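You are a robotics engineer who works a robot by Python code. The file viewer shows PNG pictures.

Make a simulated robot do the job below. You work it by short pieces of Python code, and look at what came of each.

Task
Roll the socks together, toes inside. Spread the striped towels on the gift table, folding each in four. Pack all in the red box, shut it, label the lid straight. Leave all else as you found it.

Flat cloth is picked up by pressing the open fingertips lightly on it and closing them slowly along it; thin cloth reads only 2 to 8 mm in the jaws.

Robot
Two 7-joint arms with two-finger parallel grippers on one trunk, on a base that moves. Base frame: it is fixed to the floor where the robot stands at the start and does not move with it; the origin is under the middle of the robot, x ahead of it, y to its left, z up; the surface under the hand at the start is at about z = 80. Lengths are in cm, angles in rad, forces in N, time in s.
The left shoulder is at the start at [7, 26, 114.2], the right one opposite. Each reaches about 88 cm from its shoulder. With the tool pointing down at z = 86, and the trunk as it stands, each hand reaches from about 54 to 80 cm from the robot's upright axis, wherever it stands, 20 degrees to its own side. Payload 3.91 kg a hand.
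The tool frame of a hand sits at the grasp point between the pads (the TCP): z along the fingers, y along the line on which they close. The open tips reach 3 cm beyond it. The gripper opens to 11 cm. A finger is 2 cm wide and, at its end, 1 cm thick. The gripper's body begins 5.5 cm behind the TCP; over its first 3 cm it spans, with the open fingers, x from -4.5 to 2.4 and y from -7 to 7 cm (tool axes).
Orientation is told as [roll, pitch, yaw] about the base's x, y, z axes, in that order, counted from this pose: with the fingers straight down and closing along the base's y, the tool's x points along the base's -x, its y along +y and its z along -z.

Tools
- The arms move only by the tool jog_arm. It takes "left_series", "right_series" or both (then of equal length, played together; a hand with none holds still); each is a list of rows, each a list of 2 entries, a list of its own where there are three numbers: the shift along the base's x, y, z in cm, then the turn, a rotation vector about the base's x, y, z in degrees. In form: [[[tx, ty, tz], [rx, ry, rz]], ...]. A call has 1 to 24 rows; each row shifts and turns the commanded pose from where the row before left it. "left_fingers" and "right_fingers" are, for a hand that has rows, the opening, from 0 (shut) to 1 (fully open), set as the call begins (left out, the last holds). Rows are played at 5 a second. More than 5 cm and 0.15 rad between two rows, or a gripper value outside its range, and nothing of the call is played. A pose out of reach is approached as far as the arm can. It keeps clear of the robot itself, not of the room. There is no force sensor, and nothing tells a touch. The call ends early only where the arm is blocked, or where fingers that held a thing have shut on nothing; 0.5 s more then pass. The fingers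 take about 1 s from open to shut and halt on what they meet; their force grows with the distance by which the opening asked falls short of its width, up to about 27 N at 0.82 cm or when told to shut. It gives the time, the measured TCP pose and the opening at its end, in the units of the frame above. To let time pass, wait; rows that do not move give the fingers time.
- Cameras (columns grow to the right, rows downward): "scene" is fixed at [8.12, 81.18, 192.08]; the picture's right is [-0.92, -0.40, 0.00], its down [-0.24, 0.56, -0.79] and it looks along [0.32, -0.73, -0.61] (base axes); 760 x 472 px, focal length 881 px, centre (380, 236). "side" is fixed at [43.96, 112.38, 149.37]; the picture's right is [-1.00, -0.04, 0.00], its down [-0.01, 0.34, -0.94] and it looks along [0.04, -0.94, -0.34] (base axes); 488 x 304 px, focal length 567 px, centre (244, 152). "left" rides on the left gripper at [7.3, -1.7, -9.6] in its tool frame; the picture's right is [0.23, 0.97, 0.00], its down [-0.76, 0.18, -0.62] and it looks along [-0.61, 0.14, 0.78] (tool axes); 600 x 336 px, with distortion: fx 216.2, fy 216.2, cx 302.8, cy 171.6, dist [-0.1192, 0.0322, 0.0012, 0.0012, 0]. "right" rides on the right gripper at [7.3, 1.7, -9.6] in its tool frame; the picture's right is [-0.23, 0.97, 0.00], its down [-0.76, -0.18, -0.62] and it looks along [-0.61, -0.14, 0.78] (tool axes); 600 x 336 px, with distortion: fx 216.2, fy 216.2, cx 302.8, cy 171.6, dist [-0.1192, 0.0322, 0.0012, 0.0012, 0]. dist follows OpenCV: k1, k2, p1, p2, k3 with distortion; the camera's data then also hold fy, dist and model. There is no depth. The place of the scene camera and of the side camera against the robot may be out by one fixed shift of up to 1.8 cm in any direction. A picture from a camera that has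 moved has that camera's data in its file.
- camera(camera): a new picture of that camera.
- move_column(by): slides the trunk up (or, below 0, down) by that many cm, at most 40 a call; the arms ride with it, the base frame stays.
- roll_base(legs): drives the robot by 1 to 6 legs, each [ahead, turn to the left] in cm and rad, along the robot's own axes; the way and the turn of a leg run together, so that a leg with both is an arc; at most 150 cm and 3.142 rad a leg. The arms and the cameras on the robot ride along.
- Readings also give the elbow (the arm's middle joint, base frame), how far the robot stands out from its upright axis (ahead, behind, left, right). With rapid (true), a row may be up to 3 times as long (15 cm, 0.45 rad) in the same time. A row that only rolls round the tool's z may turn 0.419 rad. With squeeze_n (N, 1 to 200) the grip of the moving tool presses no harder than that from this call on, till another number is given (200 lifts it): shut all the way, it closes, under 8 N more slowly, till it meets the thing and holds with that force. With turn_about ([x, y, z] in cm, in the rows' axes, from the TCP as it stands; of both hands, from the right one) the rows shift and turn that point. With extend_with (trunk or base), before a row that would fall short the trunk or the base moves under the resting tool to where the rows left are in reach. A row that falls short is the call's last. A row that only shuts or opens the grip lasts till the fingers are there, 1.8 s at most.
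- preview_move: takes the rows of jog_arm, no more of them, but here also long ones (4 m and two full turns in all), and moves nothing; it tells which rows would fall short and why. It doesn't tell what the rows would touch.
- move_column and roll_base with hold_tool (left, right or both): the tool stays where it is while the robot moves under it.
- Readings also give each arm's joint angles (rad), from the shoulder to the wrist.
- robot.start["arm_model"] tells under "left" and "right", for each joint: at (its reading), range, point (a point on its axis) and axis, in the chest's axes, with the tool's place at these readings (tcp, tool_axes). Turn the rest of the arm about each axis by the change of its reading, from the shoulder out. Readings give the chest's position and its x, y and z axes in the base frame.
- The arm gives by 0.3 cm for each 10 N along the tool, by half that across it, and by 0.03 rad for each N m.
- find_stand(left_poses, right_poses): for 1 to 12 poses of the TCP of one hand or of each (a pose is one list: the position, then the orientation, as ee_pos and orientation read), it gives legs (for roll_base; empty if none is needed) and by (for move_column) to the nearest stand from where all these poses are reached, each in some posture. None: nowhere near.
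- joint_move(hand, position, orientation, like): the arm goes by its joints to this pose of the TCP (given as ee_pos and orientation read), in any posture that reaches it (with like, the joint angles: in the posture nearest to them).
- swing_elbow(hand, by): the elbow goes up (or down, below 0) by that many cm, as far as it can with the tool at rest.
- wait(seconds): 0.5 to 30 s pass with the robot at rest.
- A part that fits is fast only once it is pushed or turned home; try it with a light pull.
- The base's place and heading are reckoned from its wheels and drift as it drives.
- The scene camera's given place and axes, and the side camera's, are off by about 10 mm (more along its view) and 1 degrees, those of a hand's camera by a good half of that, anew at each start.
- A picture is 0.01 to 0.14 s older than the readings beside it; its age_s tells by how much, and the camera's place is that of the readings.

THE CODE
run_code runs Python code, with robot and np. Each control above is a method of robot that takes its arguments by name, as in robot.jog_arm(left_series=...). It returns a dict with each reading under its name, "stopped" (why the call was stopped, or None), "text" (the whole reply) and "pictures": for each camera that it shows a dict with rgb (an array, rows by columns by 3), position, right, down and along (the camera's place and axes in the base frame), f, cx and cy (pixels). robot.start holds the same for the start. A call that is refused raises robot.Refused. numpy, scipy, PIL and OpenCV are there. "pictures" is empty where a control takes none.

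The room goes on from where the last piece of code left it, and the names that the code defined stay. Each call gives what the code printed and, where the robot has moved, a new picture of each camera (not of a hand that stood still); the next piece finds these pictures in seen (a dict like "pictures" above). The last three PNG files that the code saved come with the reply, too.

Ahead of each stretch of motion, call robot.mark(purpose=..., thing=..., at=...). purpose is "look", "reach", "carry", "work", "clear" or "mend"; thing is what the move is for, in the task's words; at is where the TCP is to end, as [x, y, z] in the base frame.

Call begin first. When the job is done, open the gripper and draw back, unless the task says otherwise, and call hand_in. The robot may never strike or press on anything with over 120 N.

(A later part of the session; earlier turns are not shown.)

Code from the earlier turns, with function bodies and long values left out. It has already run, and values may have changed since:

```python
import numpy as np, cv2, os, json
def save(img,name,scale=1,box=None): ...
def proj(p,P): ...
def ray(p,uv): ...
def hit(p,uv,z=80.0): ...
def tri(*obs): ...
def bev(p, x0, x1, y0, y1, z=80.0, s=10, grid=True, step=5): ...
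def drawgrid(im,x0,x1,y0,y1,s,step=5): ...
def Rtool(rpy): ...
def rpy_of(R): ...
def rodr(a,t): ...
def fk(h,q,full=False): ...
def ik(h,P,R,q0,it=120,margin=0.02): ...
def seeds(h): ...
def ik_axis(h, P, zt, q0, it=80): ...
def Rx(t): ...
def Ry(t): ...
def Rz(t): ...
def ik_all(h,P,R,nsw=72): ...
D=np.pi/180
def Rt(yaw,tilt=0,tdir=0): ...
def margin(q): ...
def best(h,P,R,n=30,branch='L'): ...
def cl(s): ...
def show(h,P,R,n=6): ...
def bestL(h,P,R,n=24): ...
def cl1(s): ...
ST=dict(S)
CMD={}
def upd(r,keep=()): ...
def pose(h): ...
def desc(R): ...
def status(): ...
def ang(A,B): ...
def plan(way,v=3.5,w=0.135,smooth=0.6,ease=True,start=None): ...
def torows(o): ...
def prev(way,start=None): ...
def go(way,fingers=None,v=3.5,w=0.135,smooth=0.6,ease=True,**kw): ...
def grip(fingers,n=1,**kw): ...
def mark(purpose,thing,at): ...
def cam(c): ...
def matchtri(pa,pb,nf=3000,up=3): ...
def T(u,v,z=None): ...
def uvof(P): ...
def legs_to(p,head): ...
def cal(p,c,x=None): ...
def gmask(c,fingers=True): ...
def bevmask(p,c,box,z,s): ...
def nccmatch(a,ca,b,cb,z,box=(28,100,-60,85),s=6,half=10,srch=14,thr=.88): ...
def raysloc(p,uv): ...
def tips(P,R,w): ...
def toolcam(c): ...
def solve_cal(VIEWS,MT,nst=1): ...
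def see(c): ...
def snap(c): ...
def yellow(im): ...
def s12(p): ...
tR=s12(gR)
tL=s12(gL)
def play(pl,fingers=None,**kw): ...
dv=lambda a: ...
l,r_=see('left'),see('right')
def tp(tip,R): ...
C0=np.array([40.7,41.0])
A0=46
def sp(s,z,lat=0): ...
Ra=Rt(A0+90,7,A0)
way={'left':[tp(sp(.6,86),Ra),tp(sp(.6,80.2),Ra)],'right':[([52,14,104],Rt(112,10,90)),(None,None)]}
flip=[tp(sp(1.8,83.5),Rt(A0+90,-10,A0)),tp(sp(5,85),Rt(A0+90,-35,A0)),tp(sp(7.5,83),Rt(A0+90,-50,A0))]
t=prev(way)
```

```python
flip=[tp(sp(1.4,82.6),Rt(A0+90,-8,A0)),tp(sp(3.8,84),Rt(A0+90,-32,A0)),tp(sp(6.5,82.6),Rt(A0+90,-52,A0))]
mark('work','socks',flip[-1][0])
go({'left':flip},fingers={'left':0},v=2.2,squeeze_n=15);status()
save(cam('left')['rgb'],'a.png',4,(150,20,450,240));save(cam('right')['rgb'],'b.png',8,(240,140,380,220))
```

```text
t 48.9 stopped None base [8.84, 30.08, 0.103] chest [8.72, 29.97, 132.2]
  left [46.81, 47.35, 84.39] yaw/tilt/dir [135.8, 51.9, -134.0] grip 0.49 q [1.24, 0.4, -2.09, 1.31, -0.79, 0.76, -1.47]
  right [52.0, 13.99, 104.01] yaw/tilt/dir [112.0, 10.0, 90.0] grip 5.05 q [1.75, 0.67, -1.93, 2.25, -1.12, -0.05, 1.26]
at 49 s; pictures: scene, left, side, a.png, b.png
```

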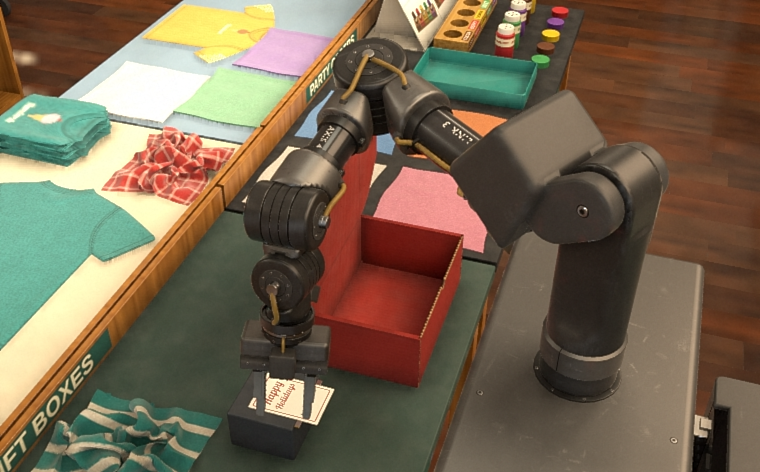

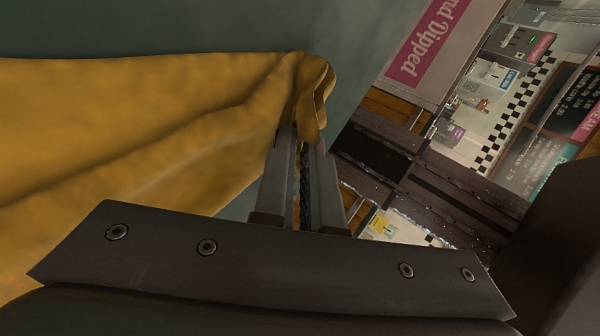

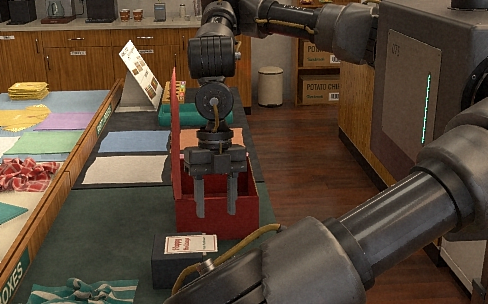

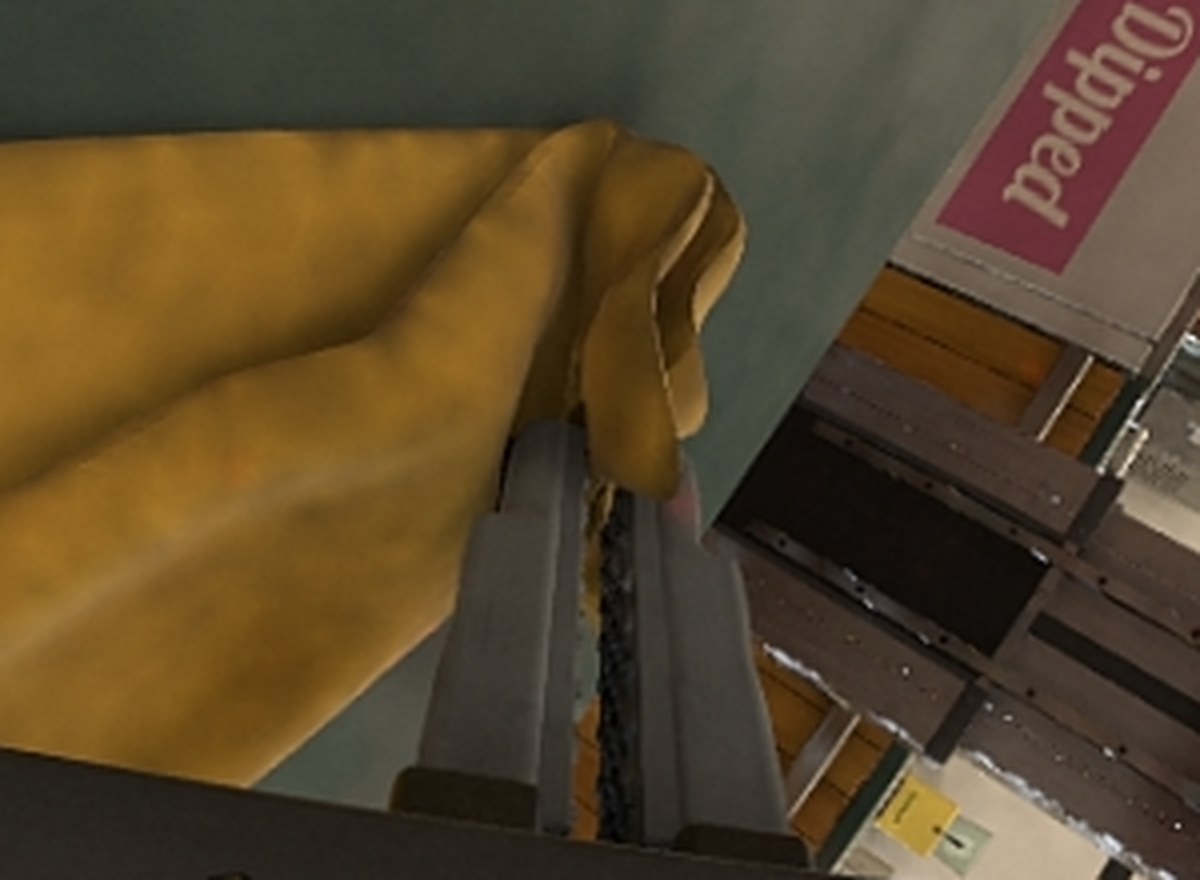

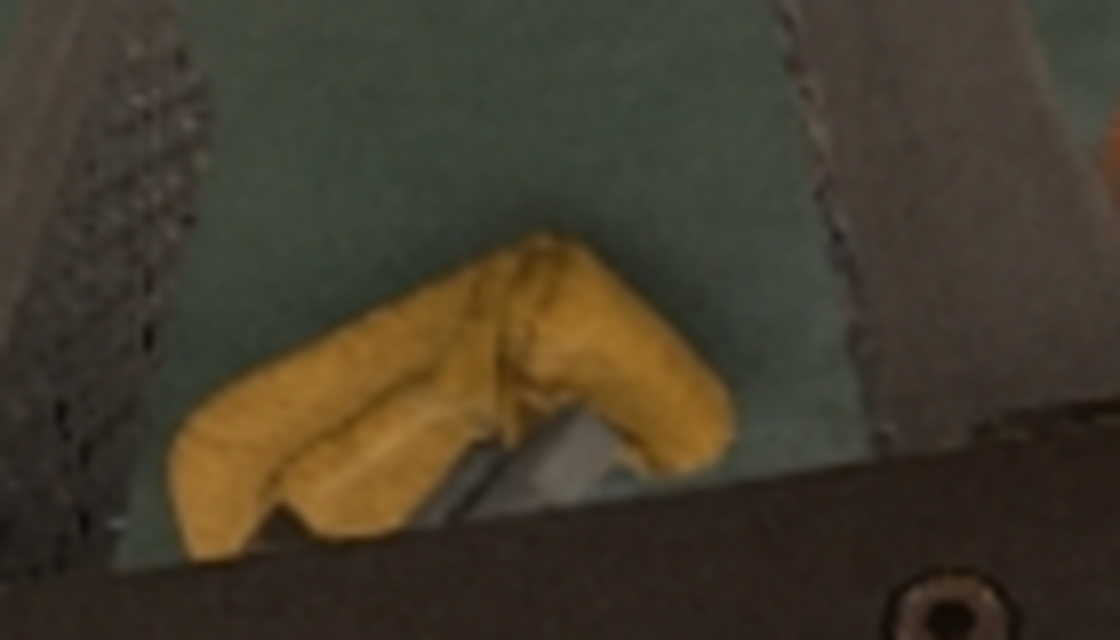

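```python
q=snap('right');print(hit(q,(308.7,170),81).round(1),hit(q,(331,194),81).round(1))
Rb=Rt(A0+90,-52,A0)
go({'left':[tp(sp(7.8,82.3),Rb)]},v=1.2,ease=False)
go({'left':[tp(sp(8.2,82.6),Rb),tp(sp(10.5,85),Rt(A0+90,-45,A0)),tp(sp(7.5,87.5),Rt(A0+90,-10,A0))]},fingers={'left':2.6},v=[.25,2,3]);status()
l=snap('left')
save(l['rgb'],'a.png',4,(150,20,450,240));save(cam('right')['rgb'],'b.png',8,(240,140,380,220));save(bev(l,35,60,35,65,z=81.3,s=30),'c.png')
```

```text
[47.2 40.2 81. ] [40.2 48.1 81. ]
t 52.2 stopped None base [8.84, 30.08, 0.103] chest [8.73, 29.93, 132.17]
  left [46.29, 46.74, 90.48] yaw/tilt/dir [136.2, 9.9, -133.0] grip 2.61 q [1.5, 0.35, -2.09, 1.96, -0.96, -0.13, -0.89]
  right [52.01, 13.96, 103.99] yaw/tilt/dir [112.0, 10.1, 91.0] grip 5.05 q [1.77, 0.66, -1.95, 2.25, -1.1, -0.05, 1.26]
at 52 s; pictures: scene, left, side, a.png, b.png, c.png
```

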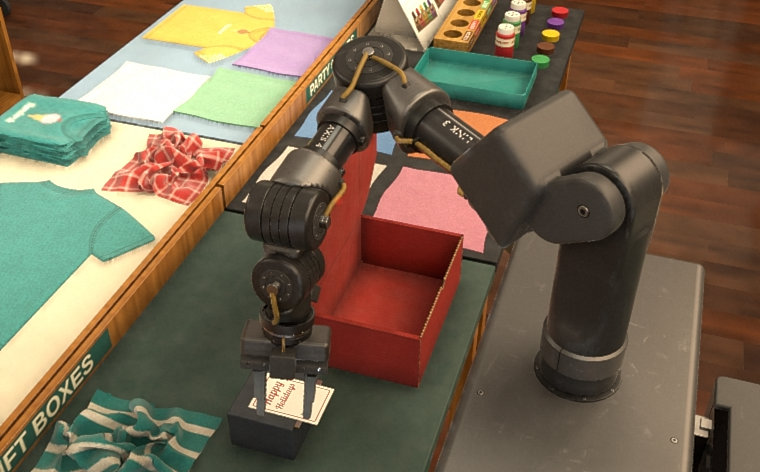

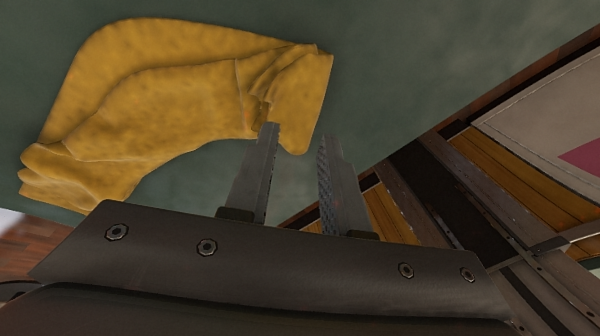

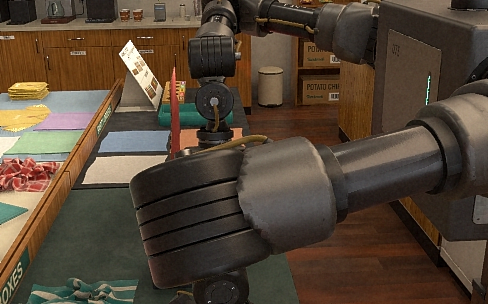

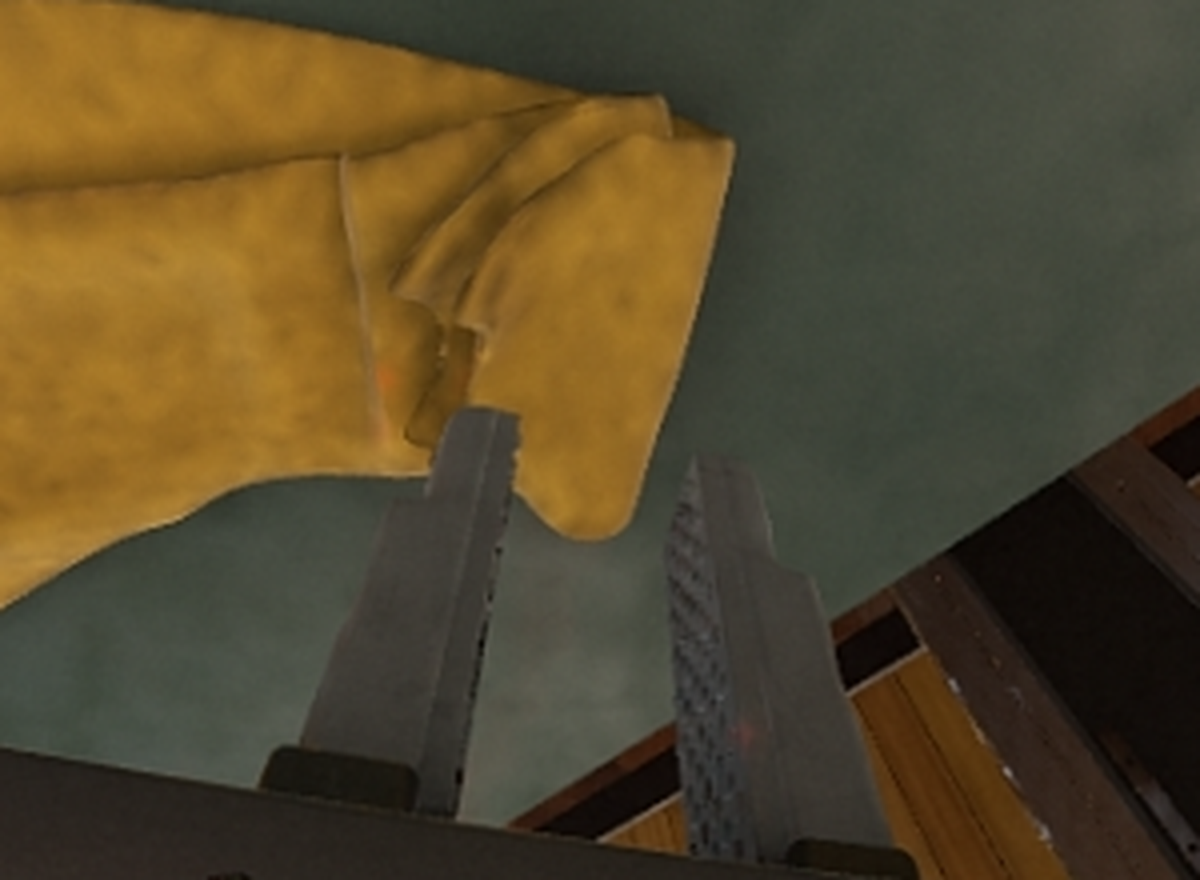

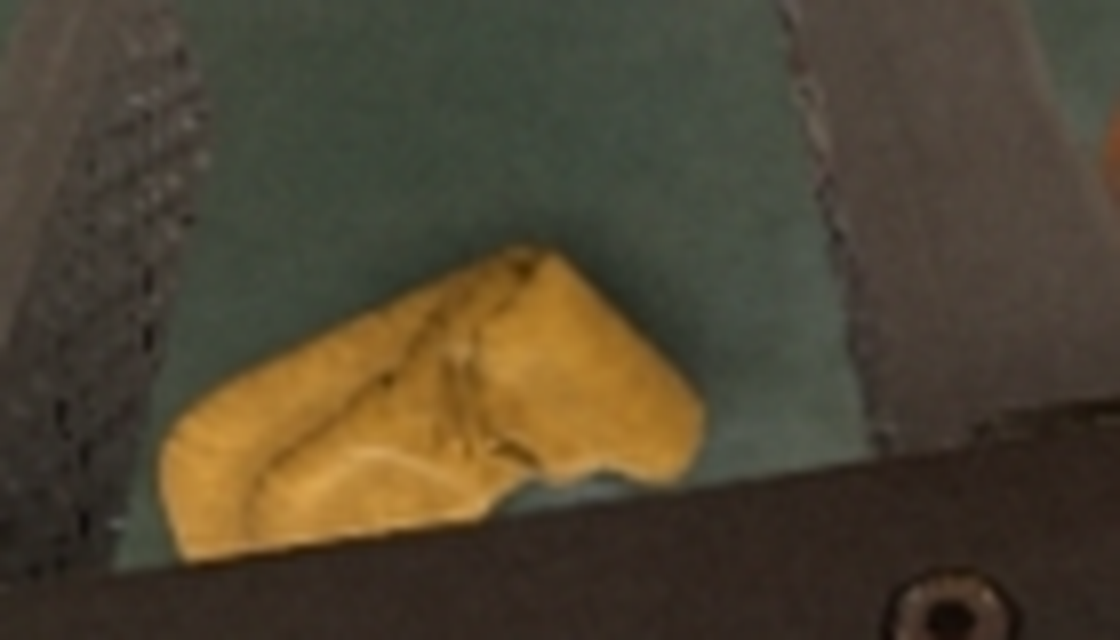

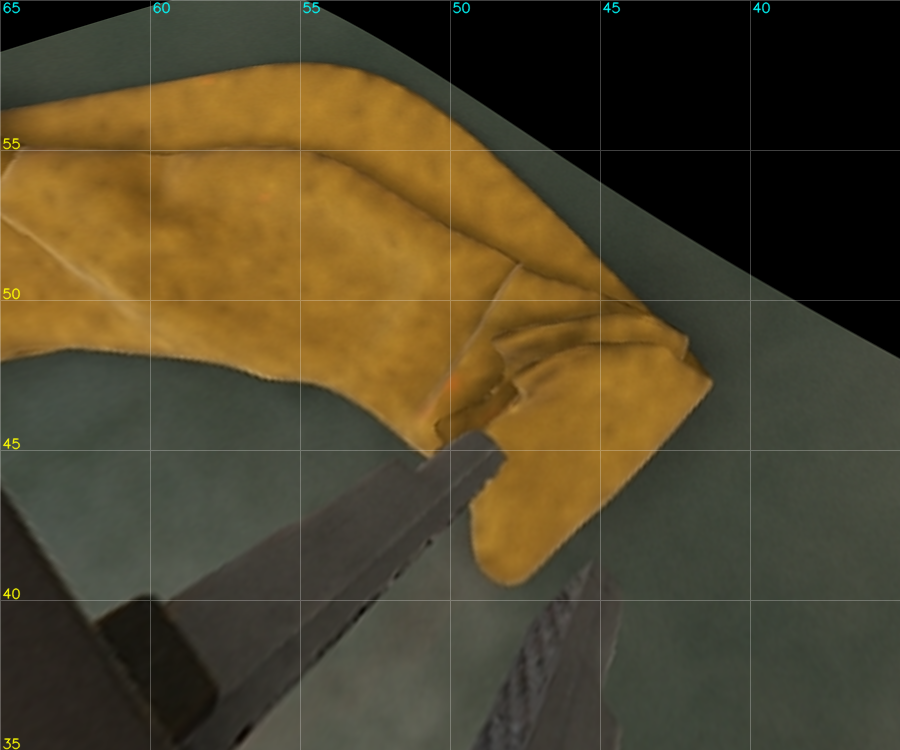

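```python
def edge_grip(E,a,hc,bite=2.8,back=1.4,above=4.5,zt=79.95):
    w=bite+back;tl=np.degrees(np.arctan2(hc,w+.5));R=Rt(a+90,tl,a);c=np.array(E)+(bite-back)/2*dv(a)
    zc=zt+(w/2+.5)*np.sin(tl*D)
    way={'left':[tp([*(c-.5*dv(a)),zc+above],R),tp([*c,zc-.05],R)]}
    go(way,fingers={'left':w/np.cos(tl*D)},v=[3.5,1.8]);print('press',(pose('left')[0]-CMD['left'][0]).round(2))
    return c,zc,R
mark('work','socks',[49.5,51,85])
c,zc,Ra=edge_grip([43.95,44.45],46,0.9)
go({'left':[tp([*(c+.8*dv(46)),zc+.05],Ra)]},fingers={'left':0},v=.08,ease=False,squeeze_n=7.5);status()
print((pose('left')[0]-CMD['left'][0]).round(2))
save(cam('left')['rgb'],'a.png',4,(150,20,450,240))
```

```text
press [-0.04 -0.01  0.21]
t 59.8 stopped None base [8.84, 30.08, 0.103] chest [8.67, 29.95, 132.16]
  left [44.52, 45.07, 83.58] yaw/tilt/dir [135.9, 11.0, 45.0] grip 0.81 q [1.37, 0.04, -2.26, 1.9, -1.14, -0.51, -0.55]
  right [51.96, 13.98, 104.01] yaw/tilt/dir [112.0, 10.0, 90.0] grip 5.05 q [1.77, 0.66, -1.95, 2.25, -1.1, -0.05, 1.26]
[-0.08 -0.05  0.14]
at 60 s; pictures: scene, left, side, a.png
```

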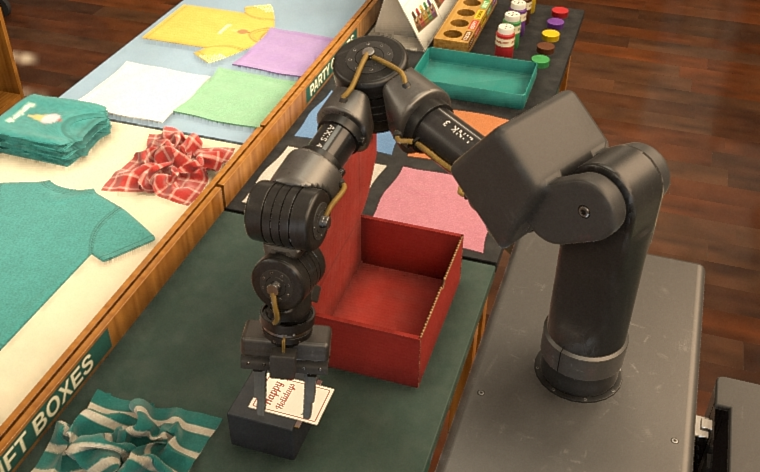

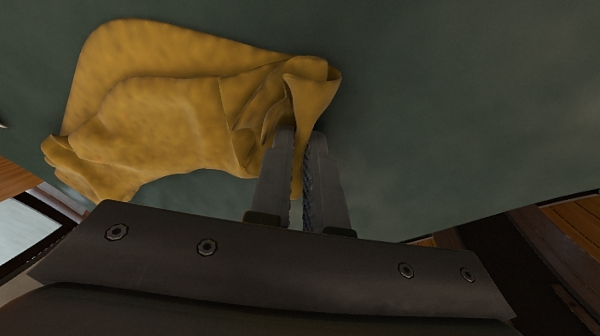

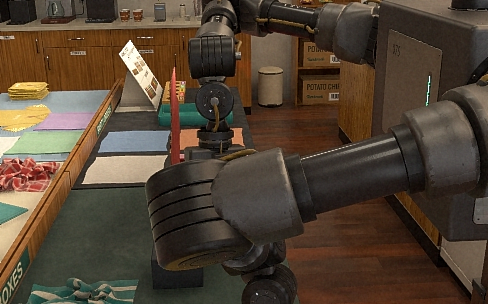

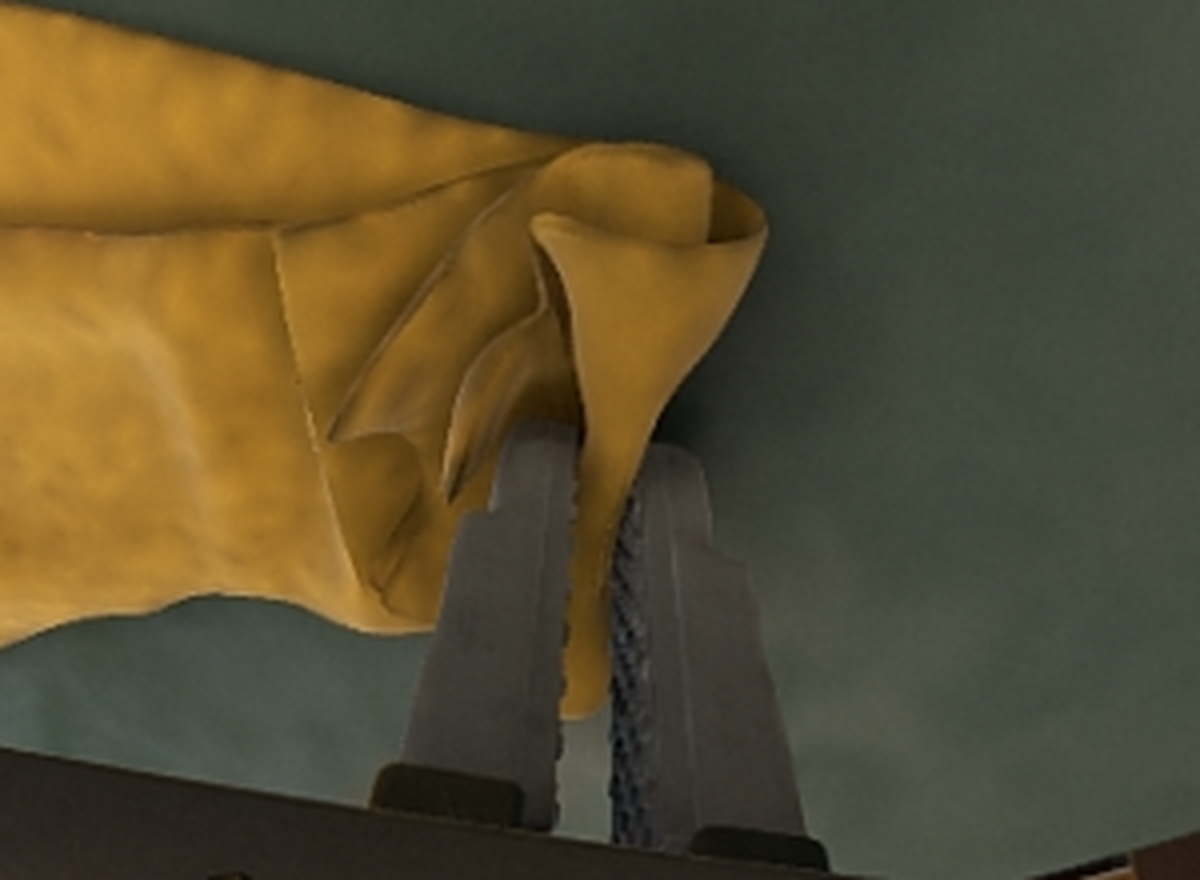

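```python
def turn_over(c,a0,Pt,a1,zmid,zend,tl=-52,t0=10):
    c=np.array(c,float);Pt=np.array(Pt,float);d=Pt-c;am=(a0+a1)/2
    return [tp([*(c+.1*d),80.6+.62*(zmid-80.6)],Rt(a0+90,t0+.27*(tl-t0),a0)),tp([*(c+.52*d),zmid],Rt(am+90,t0+.68*(tl-t0),am)),tp([*Pt,zend],Rt(a1+90,tl,a1))]
fl=turn_over(c+.8*dv(46),46,[49.6,51.2],58,85.0,83.0)
if 'every row' in prev({'left':fl}):
    go({'left':fl},fingers={'left':0},v=2.2,squeeze_n=15);status()
    save(cam('left')['rgb'],'a.png',4,(150,20,450,240));save(cam('right')['rgb'],'b.png',8,(240,140,380,220))
```

```text
preview: every row is in reach
t 62.2 stopped None base [8.84, 30.08, 0.103] chest [8.74, 29.99, 132.23]
  left [50.8, 53.19, 84.83] yaw/tilt/dir [147.8, 51.9, -122.0] grip 0.64 q [1.22, 0.52, -2.03, 1.22, -0.78, 0.82, -1.45]
  right [52.02, 14.0, 104.0] yaw/tilt/dir [112.0, 10.0, 90.0] grip 5.05 q [1.77, 0.66, -1.95, 2.25, -1.1, -0.05, 1.26]
at 62 s; pictures: scene, left, side, a.png, b.png
```

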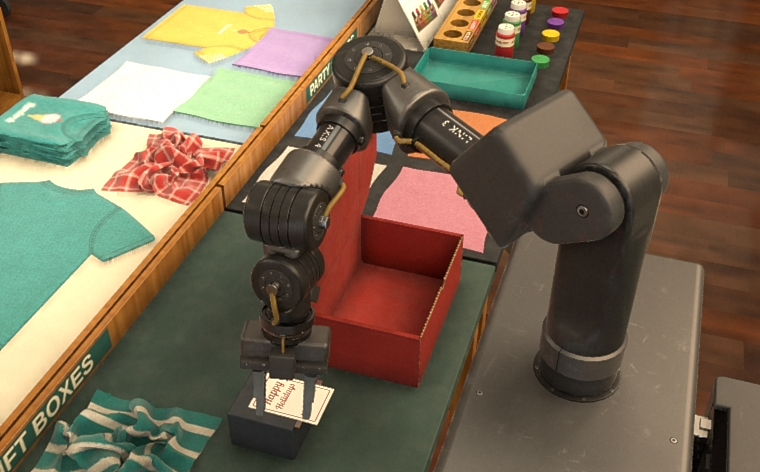

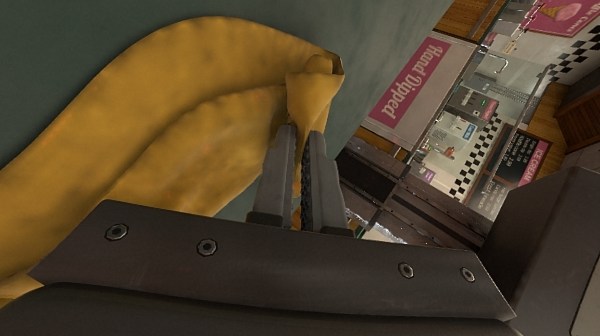

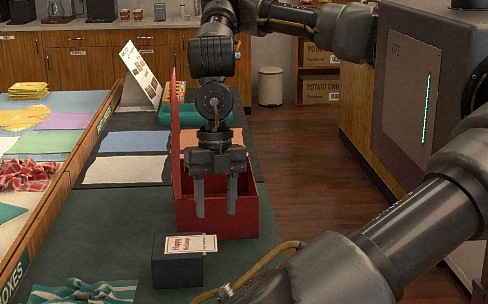

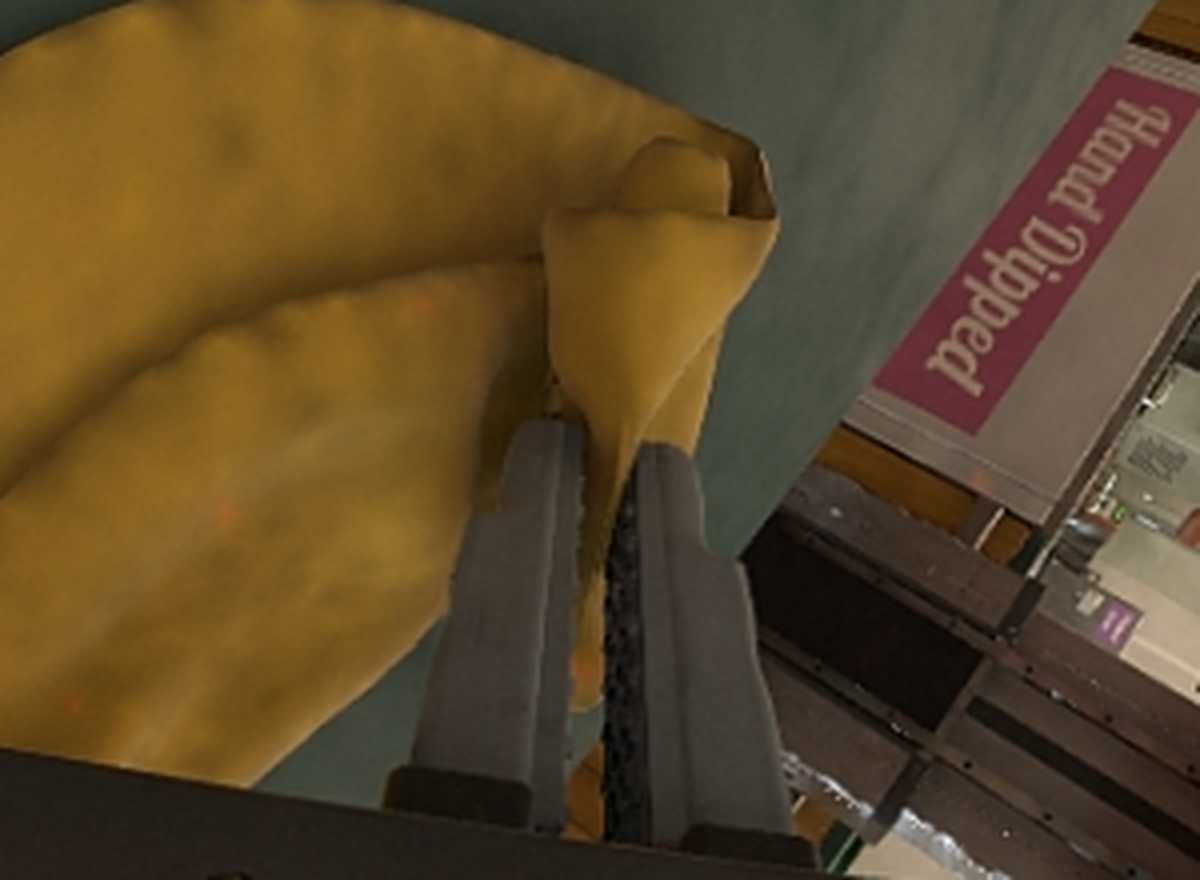

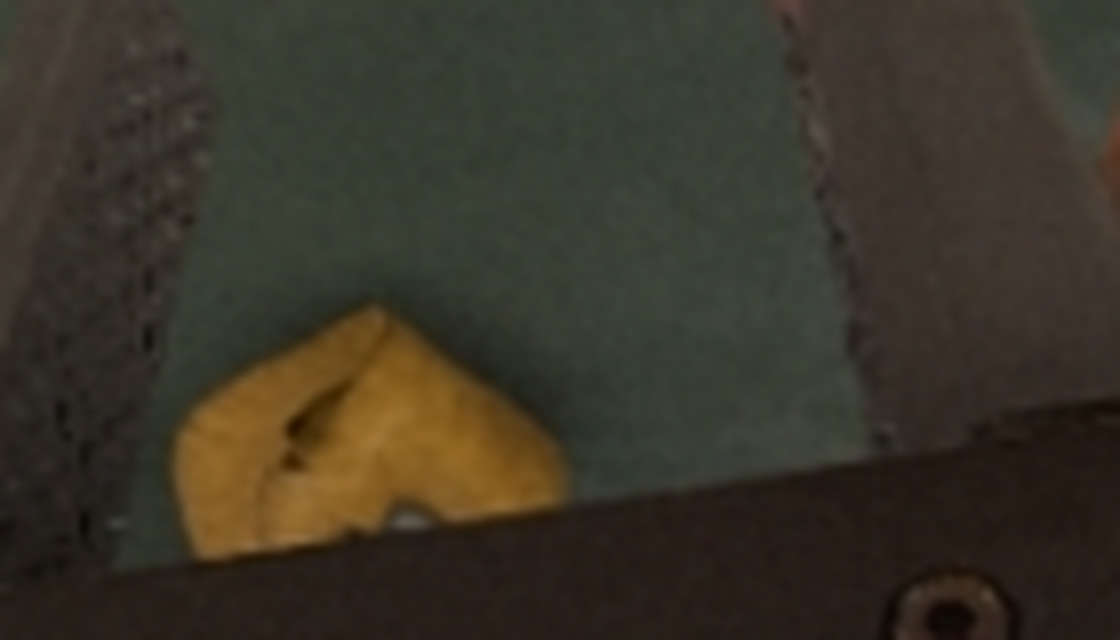

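```python
def release(Pt,a1,zend,nxt,anext,op=3.0,tl=-52,zn=88.5):
    Pt=np.array(Pt,float);d=dv(a1)
    go({'left':[tp([*(Pt+.6*d),zend+.2],Rt(a1+90,tl,a1)),tp([*(Pt+3*d),zend+2.6],Rt(a1+90,tl+7,a1)),tp([*nxt,zn],Rt(anext+90,-6,anext))]},fingers={'left':op},v=[.3,2,3]);status()
    l=snap('left');x,y=np.round(Pt)
    save(l['rgb'],'a.png',4,(120,0,420,220));save(cam('right')['rgb'],'b.png',8,(220,140,360,220));save(bev(l,x-12,x+12,y-12,y+25,z=81.5,s=30),'c.png');return l
l=release([49.6,51.2],58,83.0,[49.3,50.5],58)
```

```text
t 64.6 stopped None base [8.84, 30.08, 0.103] chest [8.74, 29.89, 132.12]
  left [49.48, 50.71, 91.49] yaw/tilt/dir [148.0, 5.9, -120.0] grip 3.02 q [1.5, 0.44, -2.04, 1.93, -1.05, -0.16, -0.79]
  right [52.01, 13.92, 103.97] yaw/tilt/dir [112.0, 10.1, 91.0] grip 5.05 q [1.77, 0.66, -1.95, 2.25, -1.1, -0.05, 1.26]
at 65 s; pictures: scene, left, side, a.png, b.png, c.png
```

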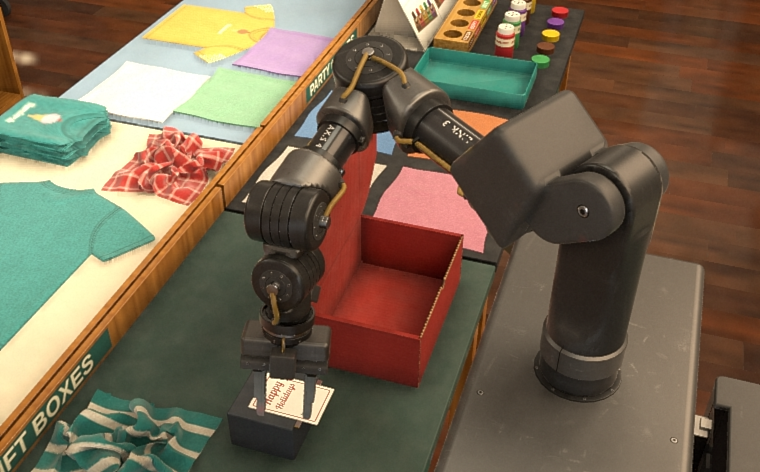

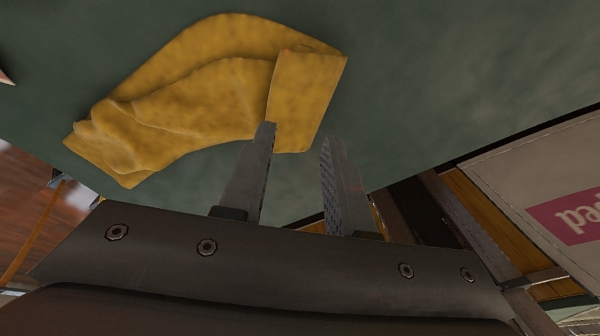

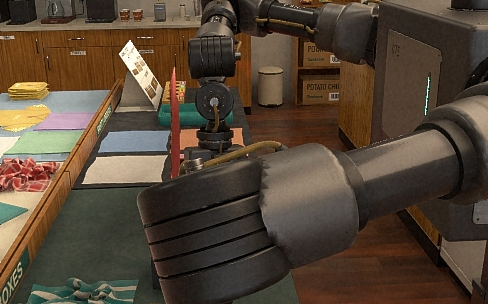

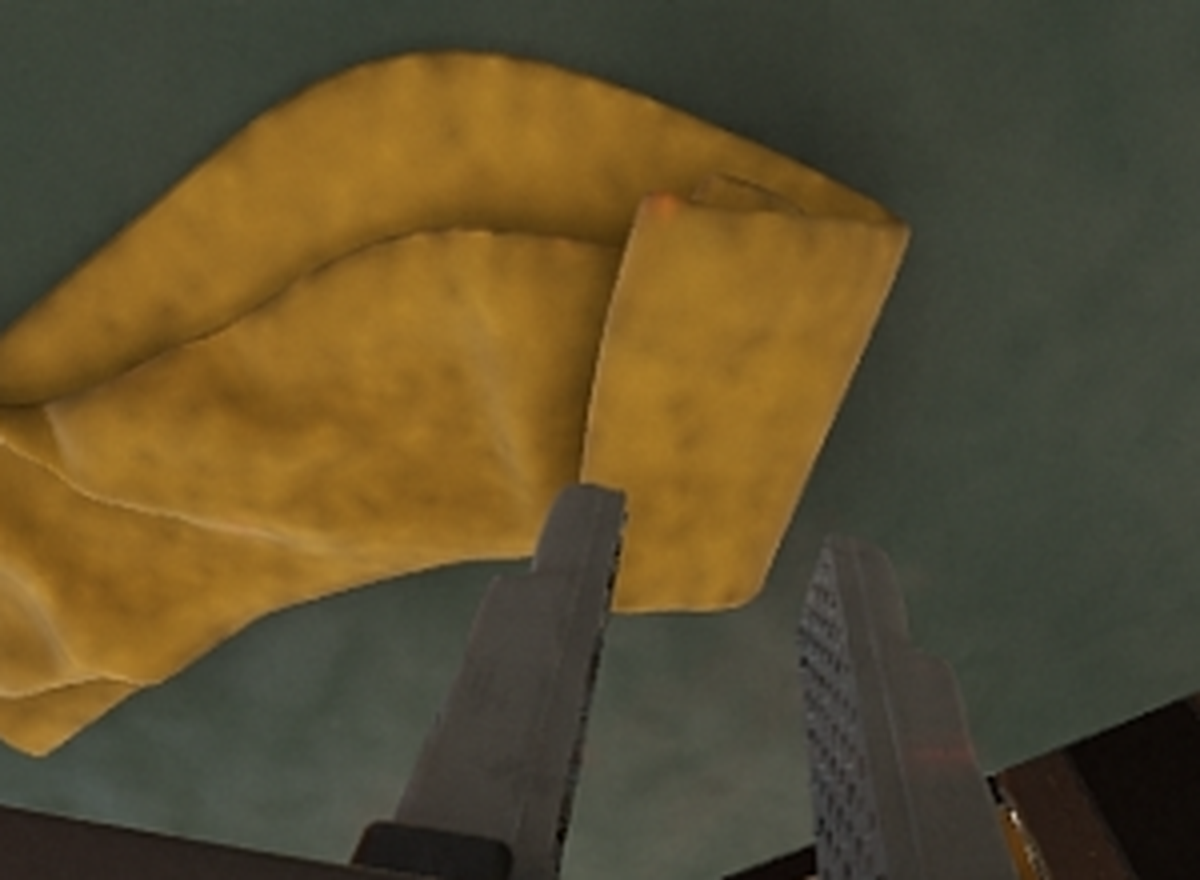

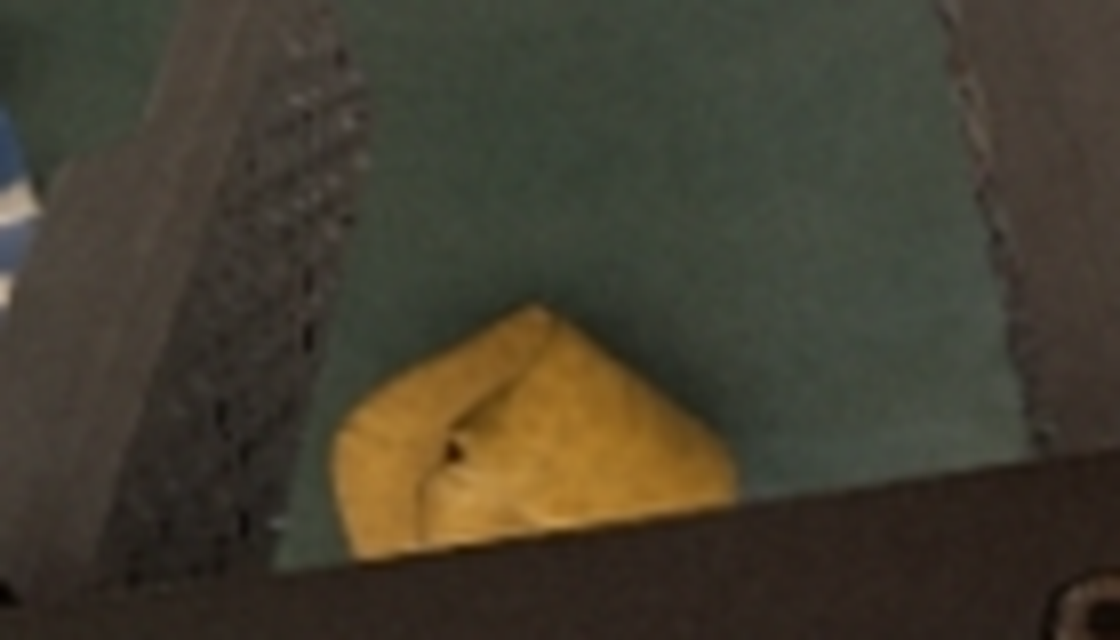

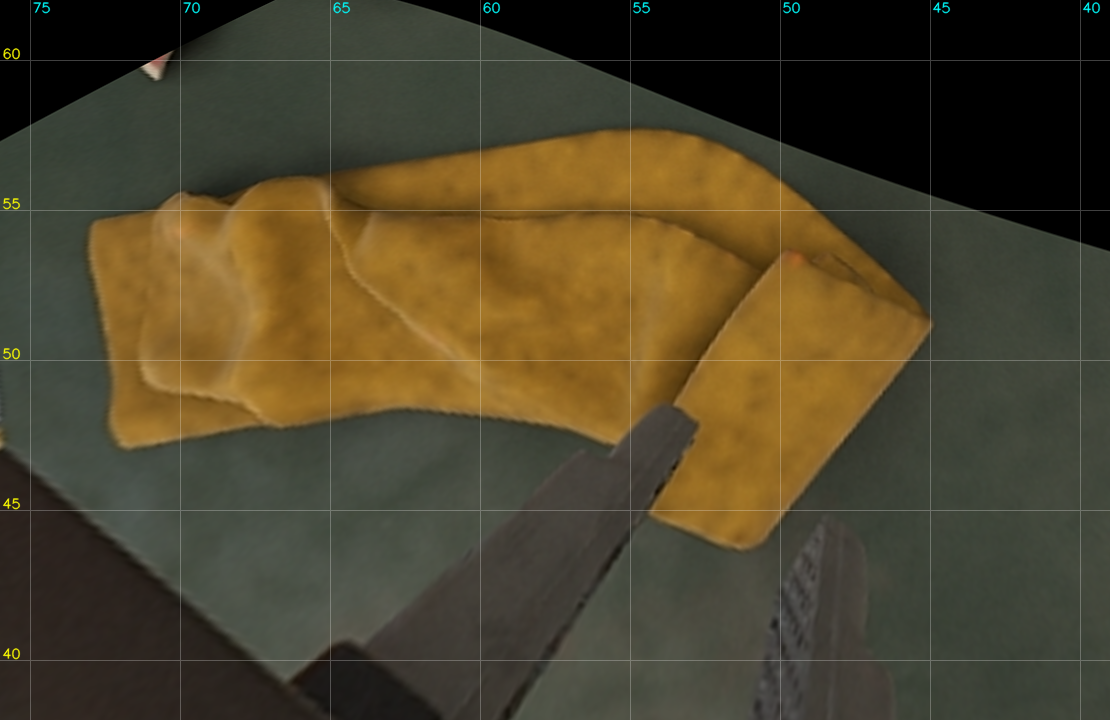

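```python
def flip_step(E,a0,hc,Pt,a1,zmid,zend,bite=2.8):
    mark('work','socks',[*Pt,zend+2])
    c,zc,Ra=edge_grip(E,a0,hc,bite=bite,above=3.5+hc)
    c2=c+.9*dv(a0)
    go({'left':[tp([*c2,zc+.1],Ra)]},fingers={'left':0},v=.12,ease=False,squeeze_n=7.9)
    print('grip',ST['left_grip_width'],(pose('left')[0]-CMD['left'][0]).round(2))
    g=cam('left')['rgb'];ok=ST['left_grip_width']>.7
    fl=turn_over(c2,a0,Pt,a1,zmid,zend,t0=desc(Ra)[1])
    if ok and 'every row' in prev({'left':fl}):
        go({'left':fl},fingers={'left':0},v=2.2,squeeze_n=12);status()
    save(np.hstack([g[20:240,170:430],cam('left')['rgb'][20:240,170:430]]),'a.png',3)
flip_step([47.5,47.8],53,1.15,[51.9,55.8],80,85.4,83.3)
```

```text
press [-0.07 -0.09  0.27]
grip 1.97 [ 0.03 -0.02  0.37]
preview: every row is in reach
t 71.5 stopped None base [8.84, 30.08, 0.103] chest [8.72, 29.97, 132.11]
  left [52.29, 58.13, 85.18] yaw/tilt/dir [169.8, 52.0, -100.0] grip 0.61 q [1.14, 0.76, -1.9, 1.35, -0.58, 0.69, -1.18]
  right [52.0, 13.99, 104.0] yaw/tilt/dir [112.0, 10.1, 91.0] grip 5.05 q [1.77, 0.66, -1.95, 2.25, -1.1, -0.05, 1.26]
at 72 s; pictures: scene, left, side, a.png
```

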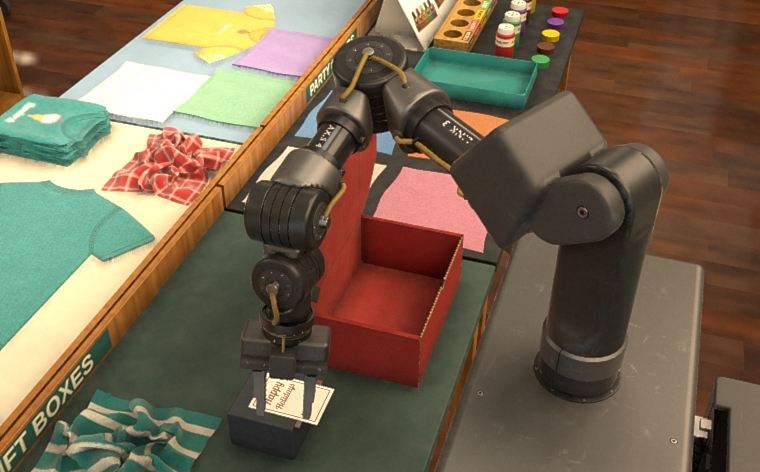

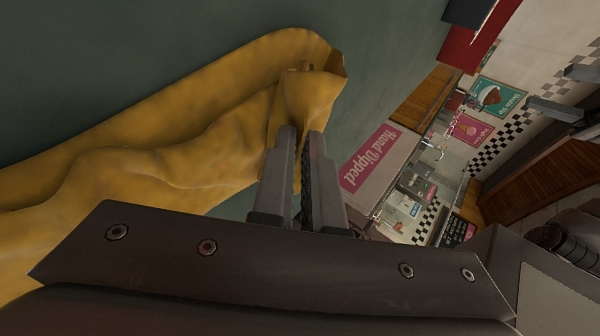

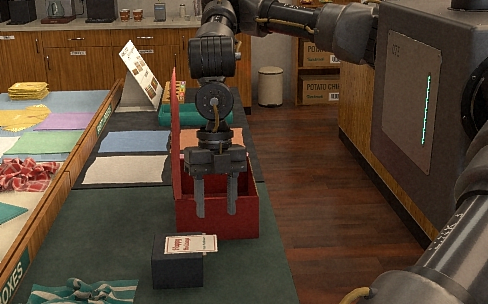

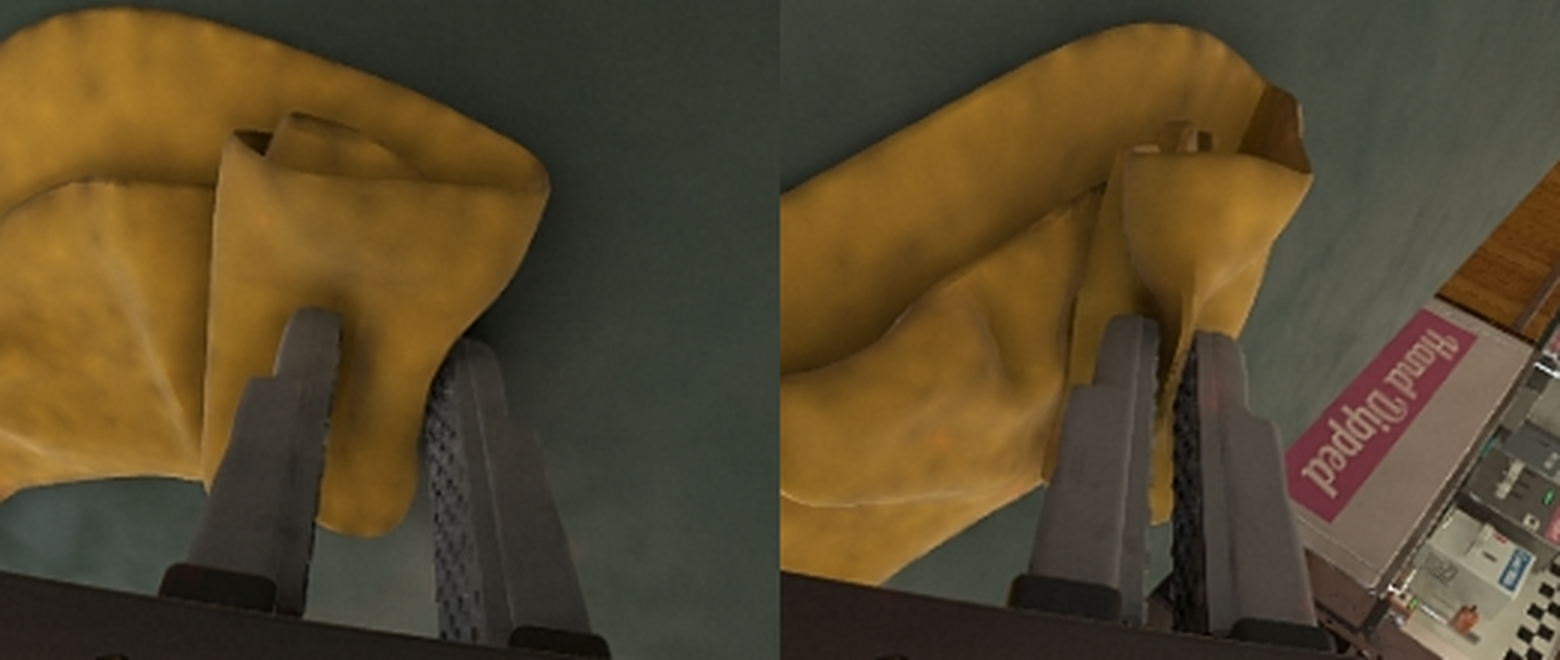

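```python
l=see('left');q=snap('right')
for uv in ((170+(1105-780)/3,20+185/3),(170+(1075-780)/3,20+300/3),(170+(1045-780)/3,20+480/3),(170+(1310-780)/3,20+180/3),(170+(1125-780)/3,20+155/3),(170+(1280-780)/3,20+90/3)):
    print(np.round(uv),[hit(l,uv,z).round(1).tolist() for z in (81,82,83,84)])
save(l['rgb'],'a.png',5,(130,10,400,230));save(q['rgb'],'b.png',10,(230,150,330,220));save(bev(l,40,64,42,78,z=81.5,s=30),'c.png')
```

```text
[278.  82.] [[54.8, 55.4, 81.0], [55.5, 56.5, 82.0], [56.1, 57.6, 83.0], [56.8, 58.6, 84.0]]
[268. 120.] [[52.5, 56.3, 81.0], [53.4, 57.2, 82.0], [54.3, 58.2, 83.0], [55.2, 59.2, 84.0]]
[258. 180.] [[47.4, 57.4, 81.0], [48.9, 58.2, 82.0], [50.4, 59.1, 83.0], [51.9, 59.9, 84.0]]
[347.  80.] [[52.6, 46.1, 81.0], [53.5, 48.3, 82.0], [54.4, 50.4, 83.0], [55.3, 52.5, 84.0]]
[285.  72.] [[55.3, 54.9, 81.0], [55.9, 56.0, 82.0], [56.5, 57.1, 83.0], [57.1, 58.3, 84.0]]
[337.  50.] [[55.7, 49.1, 81.0], [56.3, 50.9, 82.0], [56.8, 52.7, 83.0], [57.3, 54.5, 84.0]]
at 72 s; pictures: a.png, b.png, c.png
```

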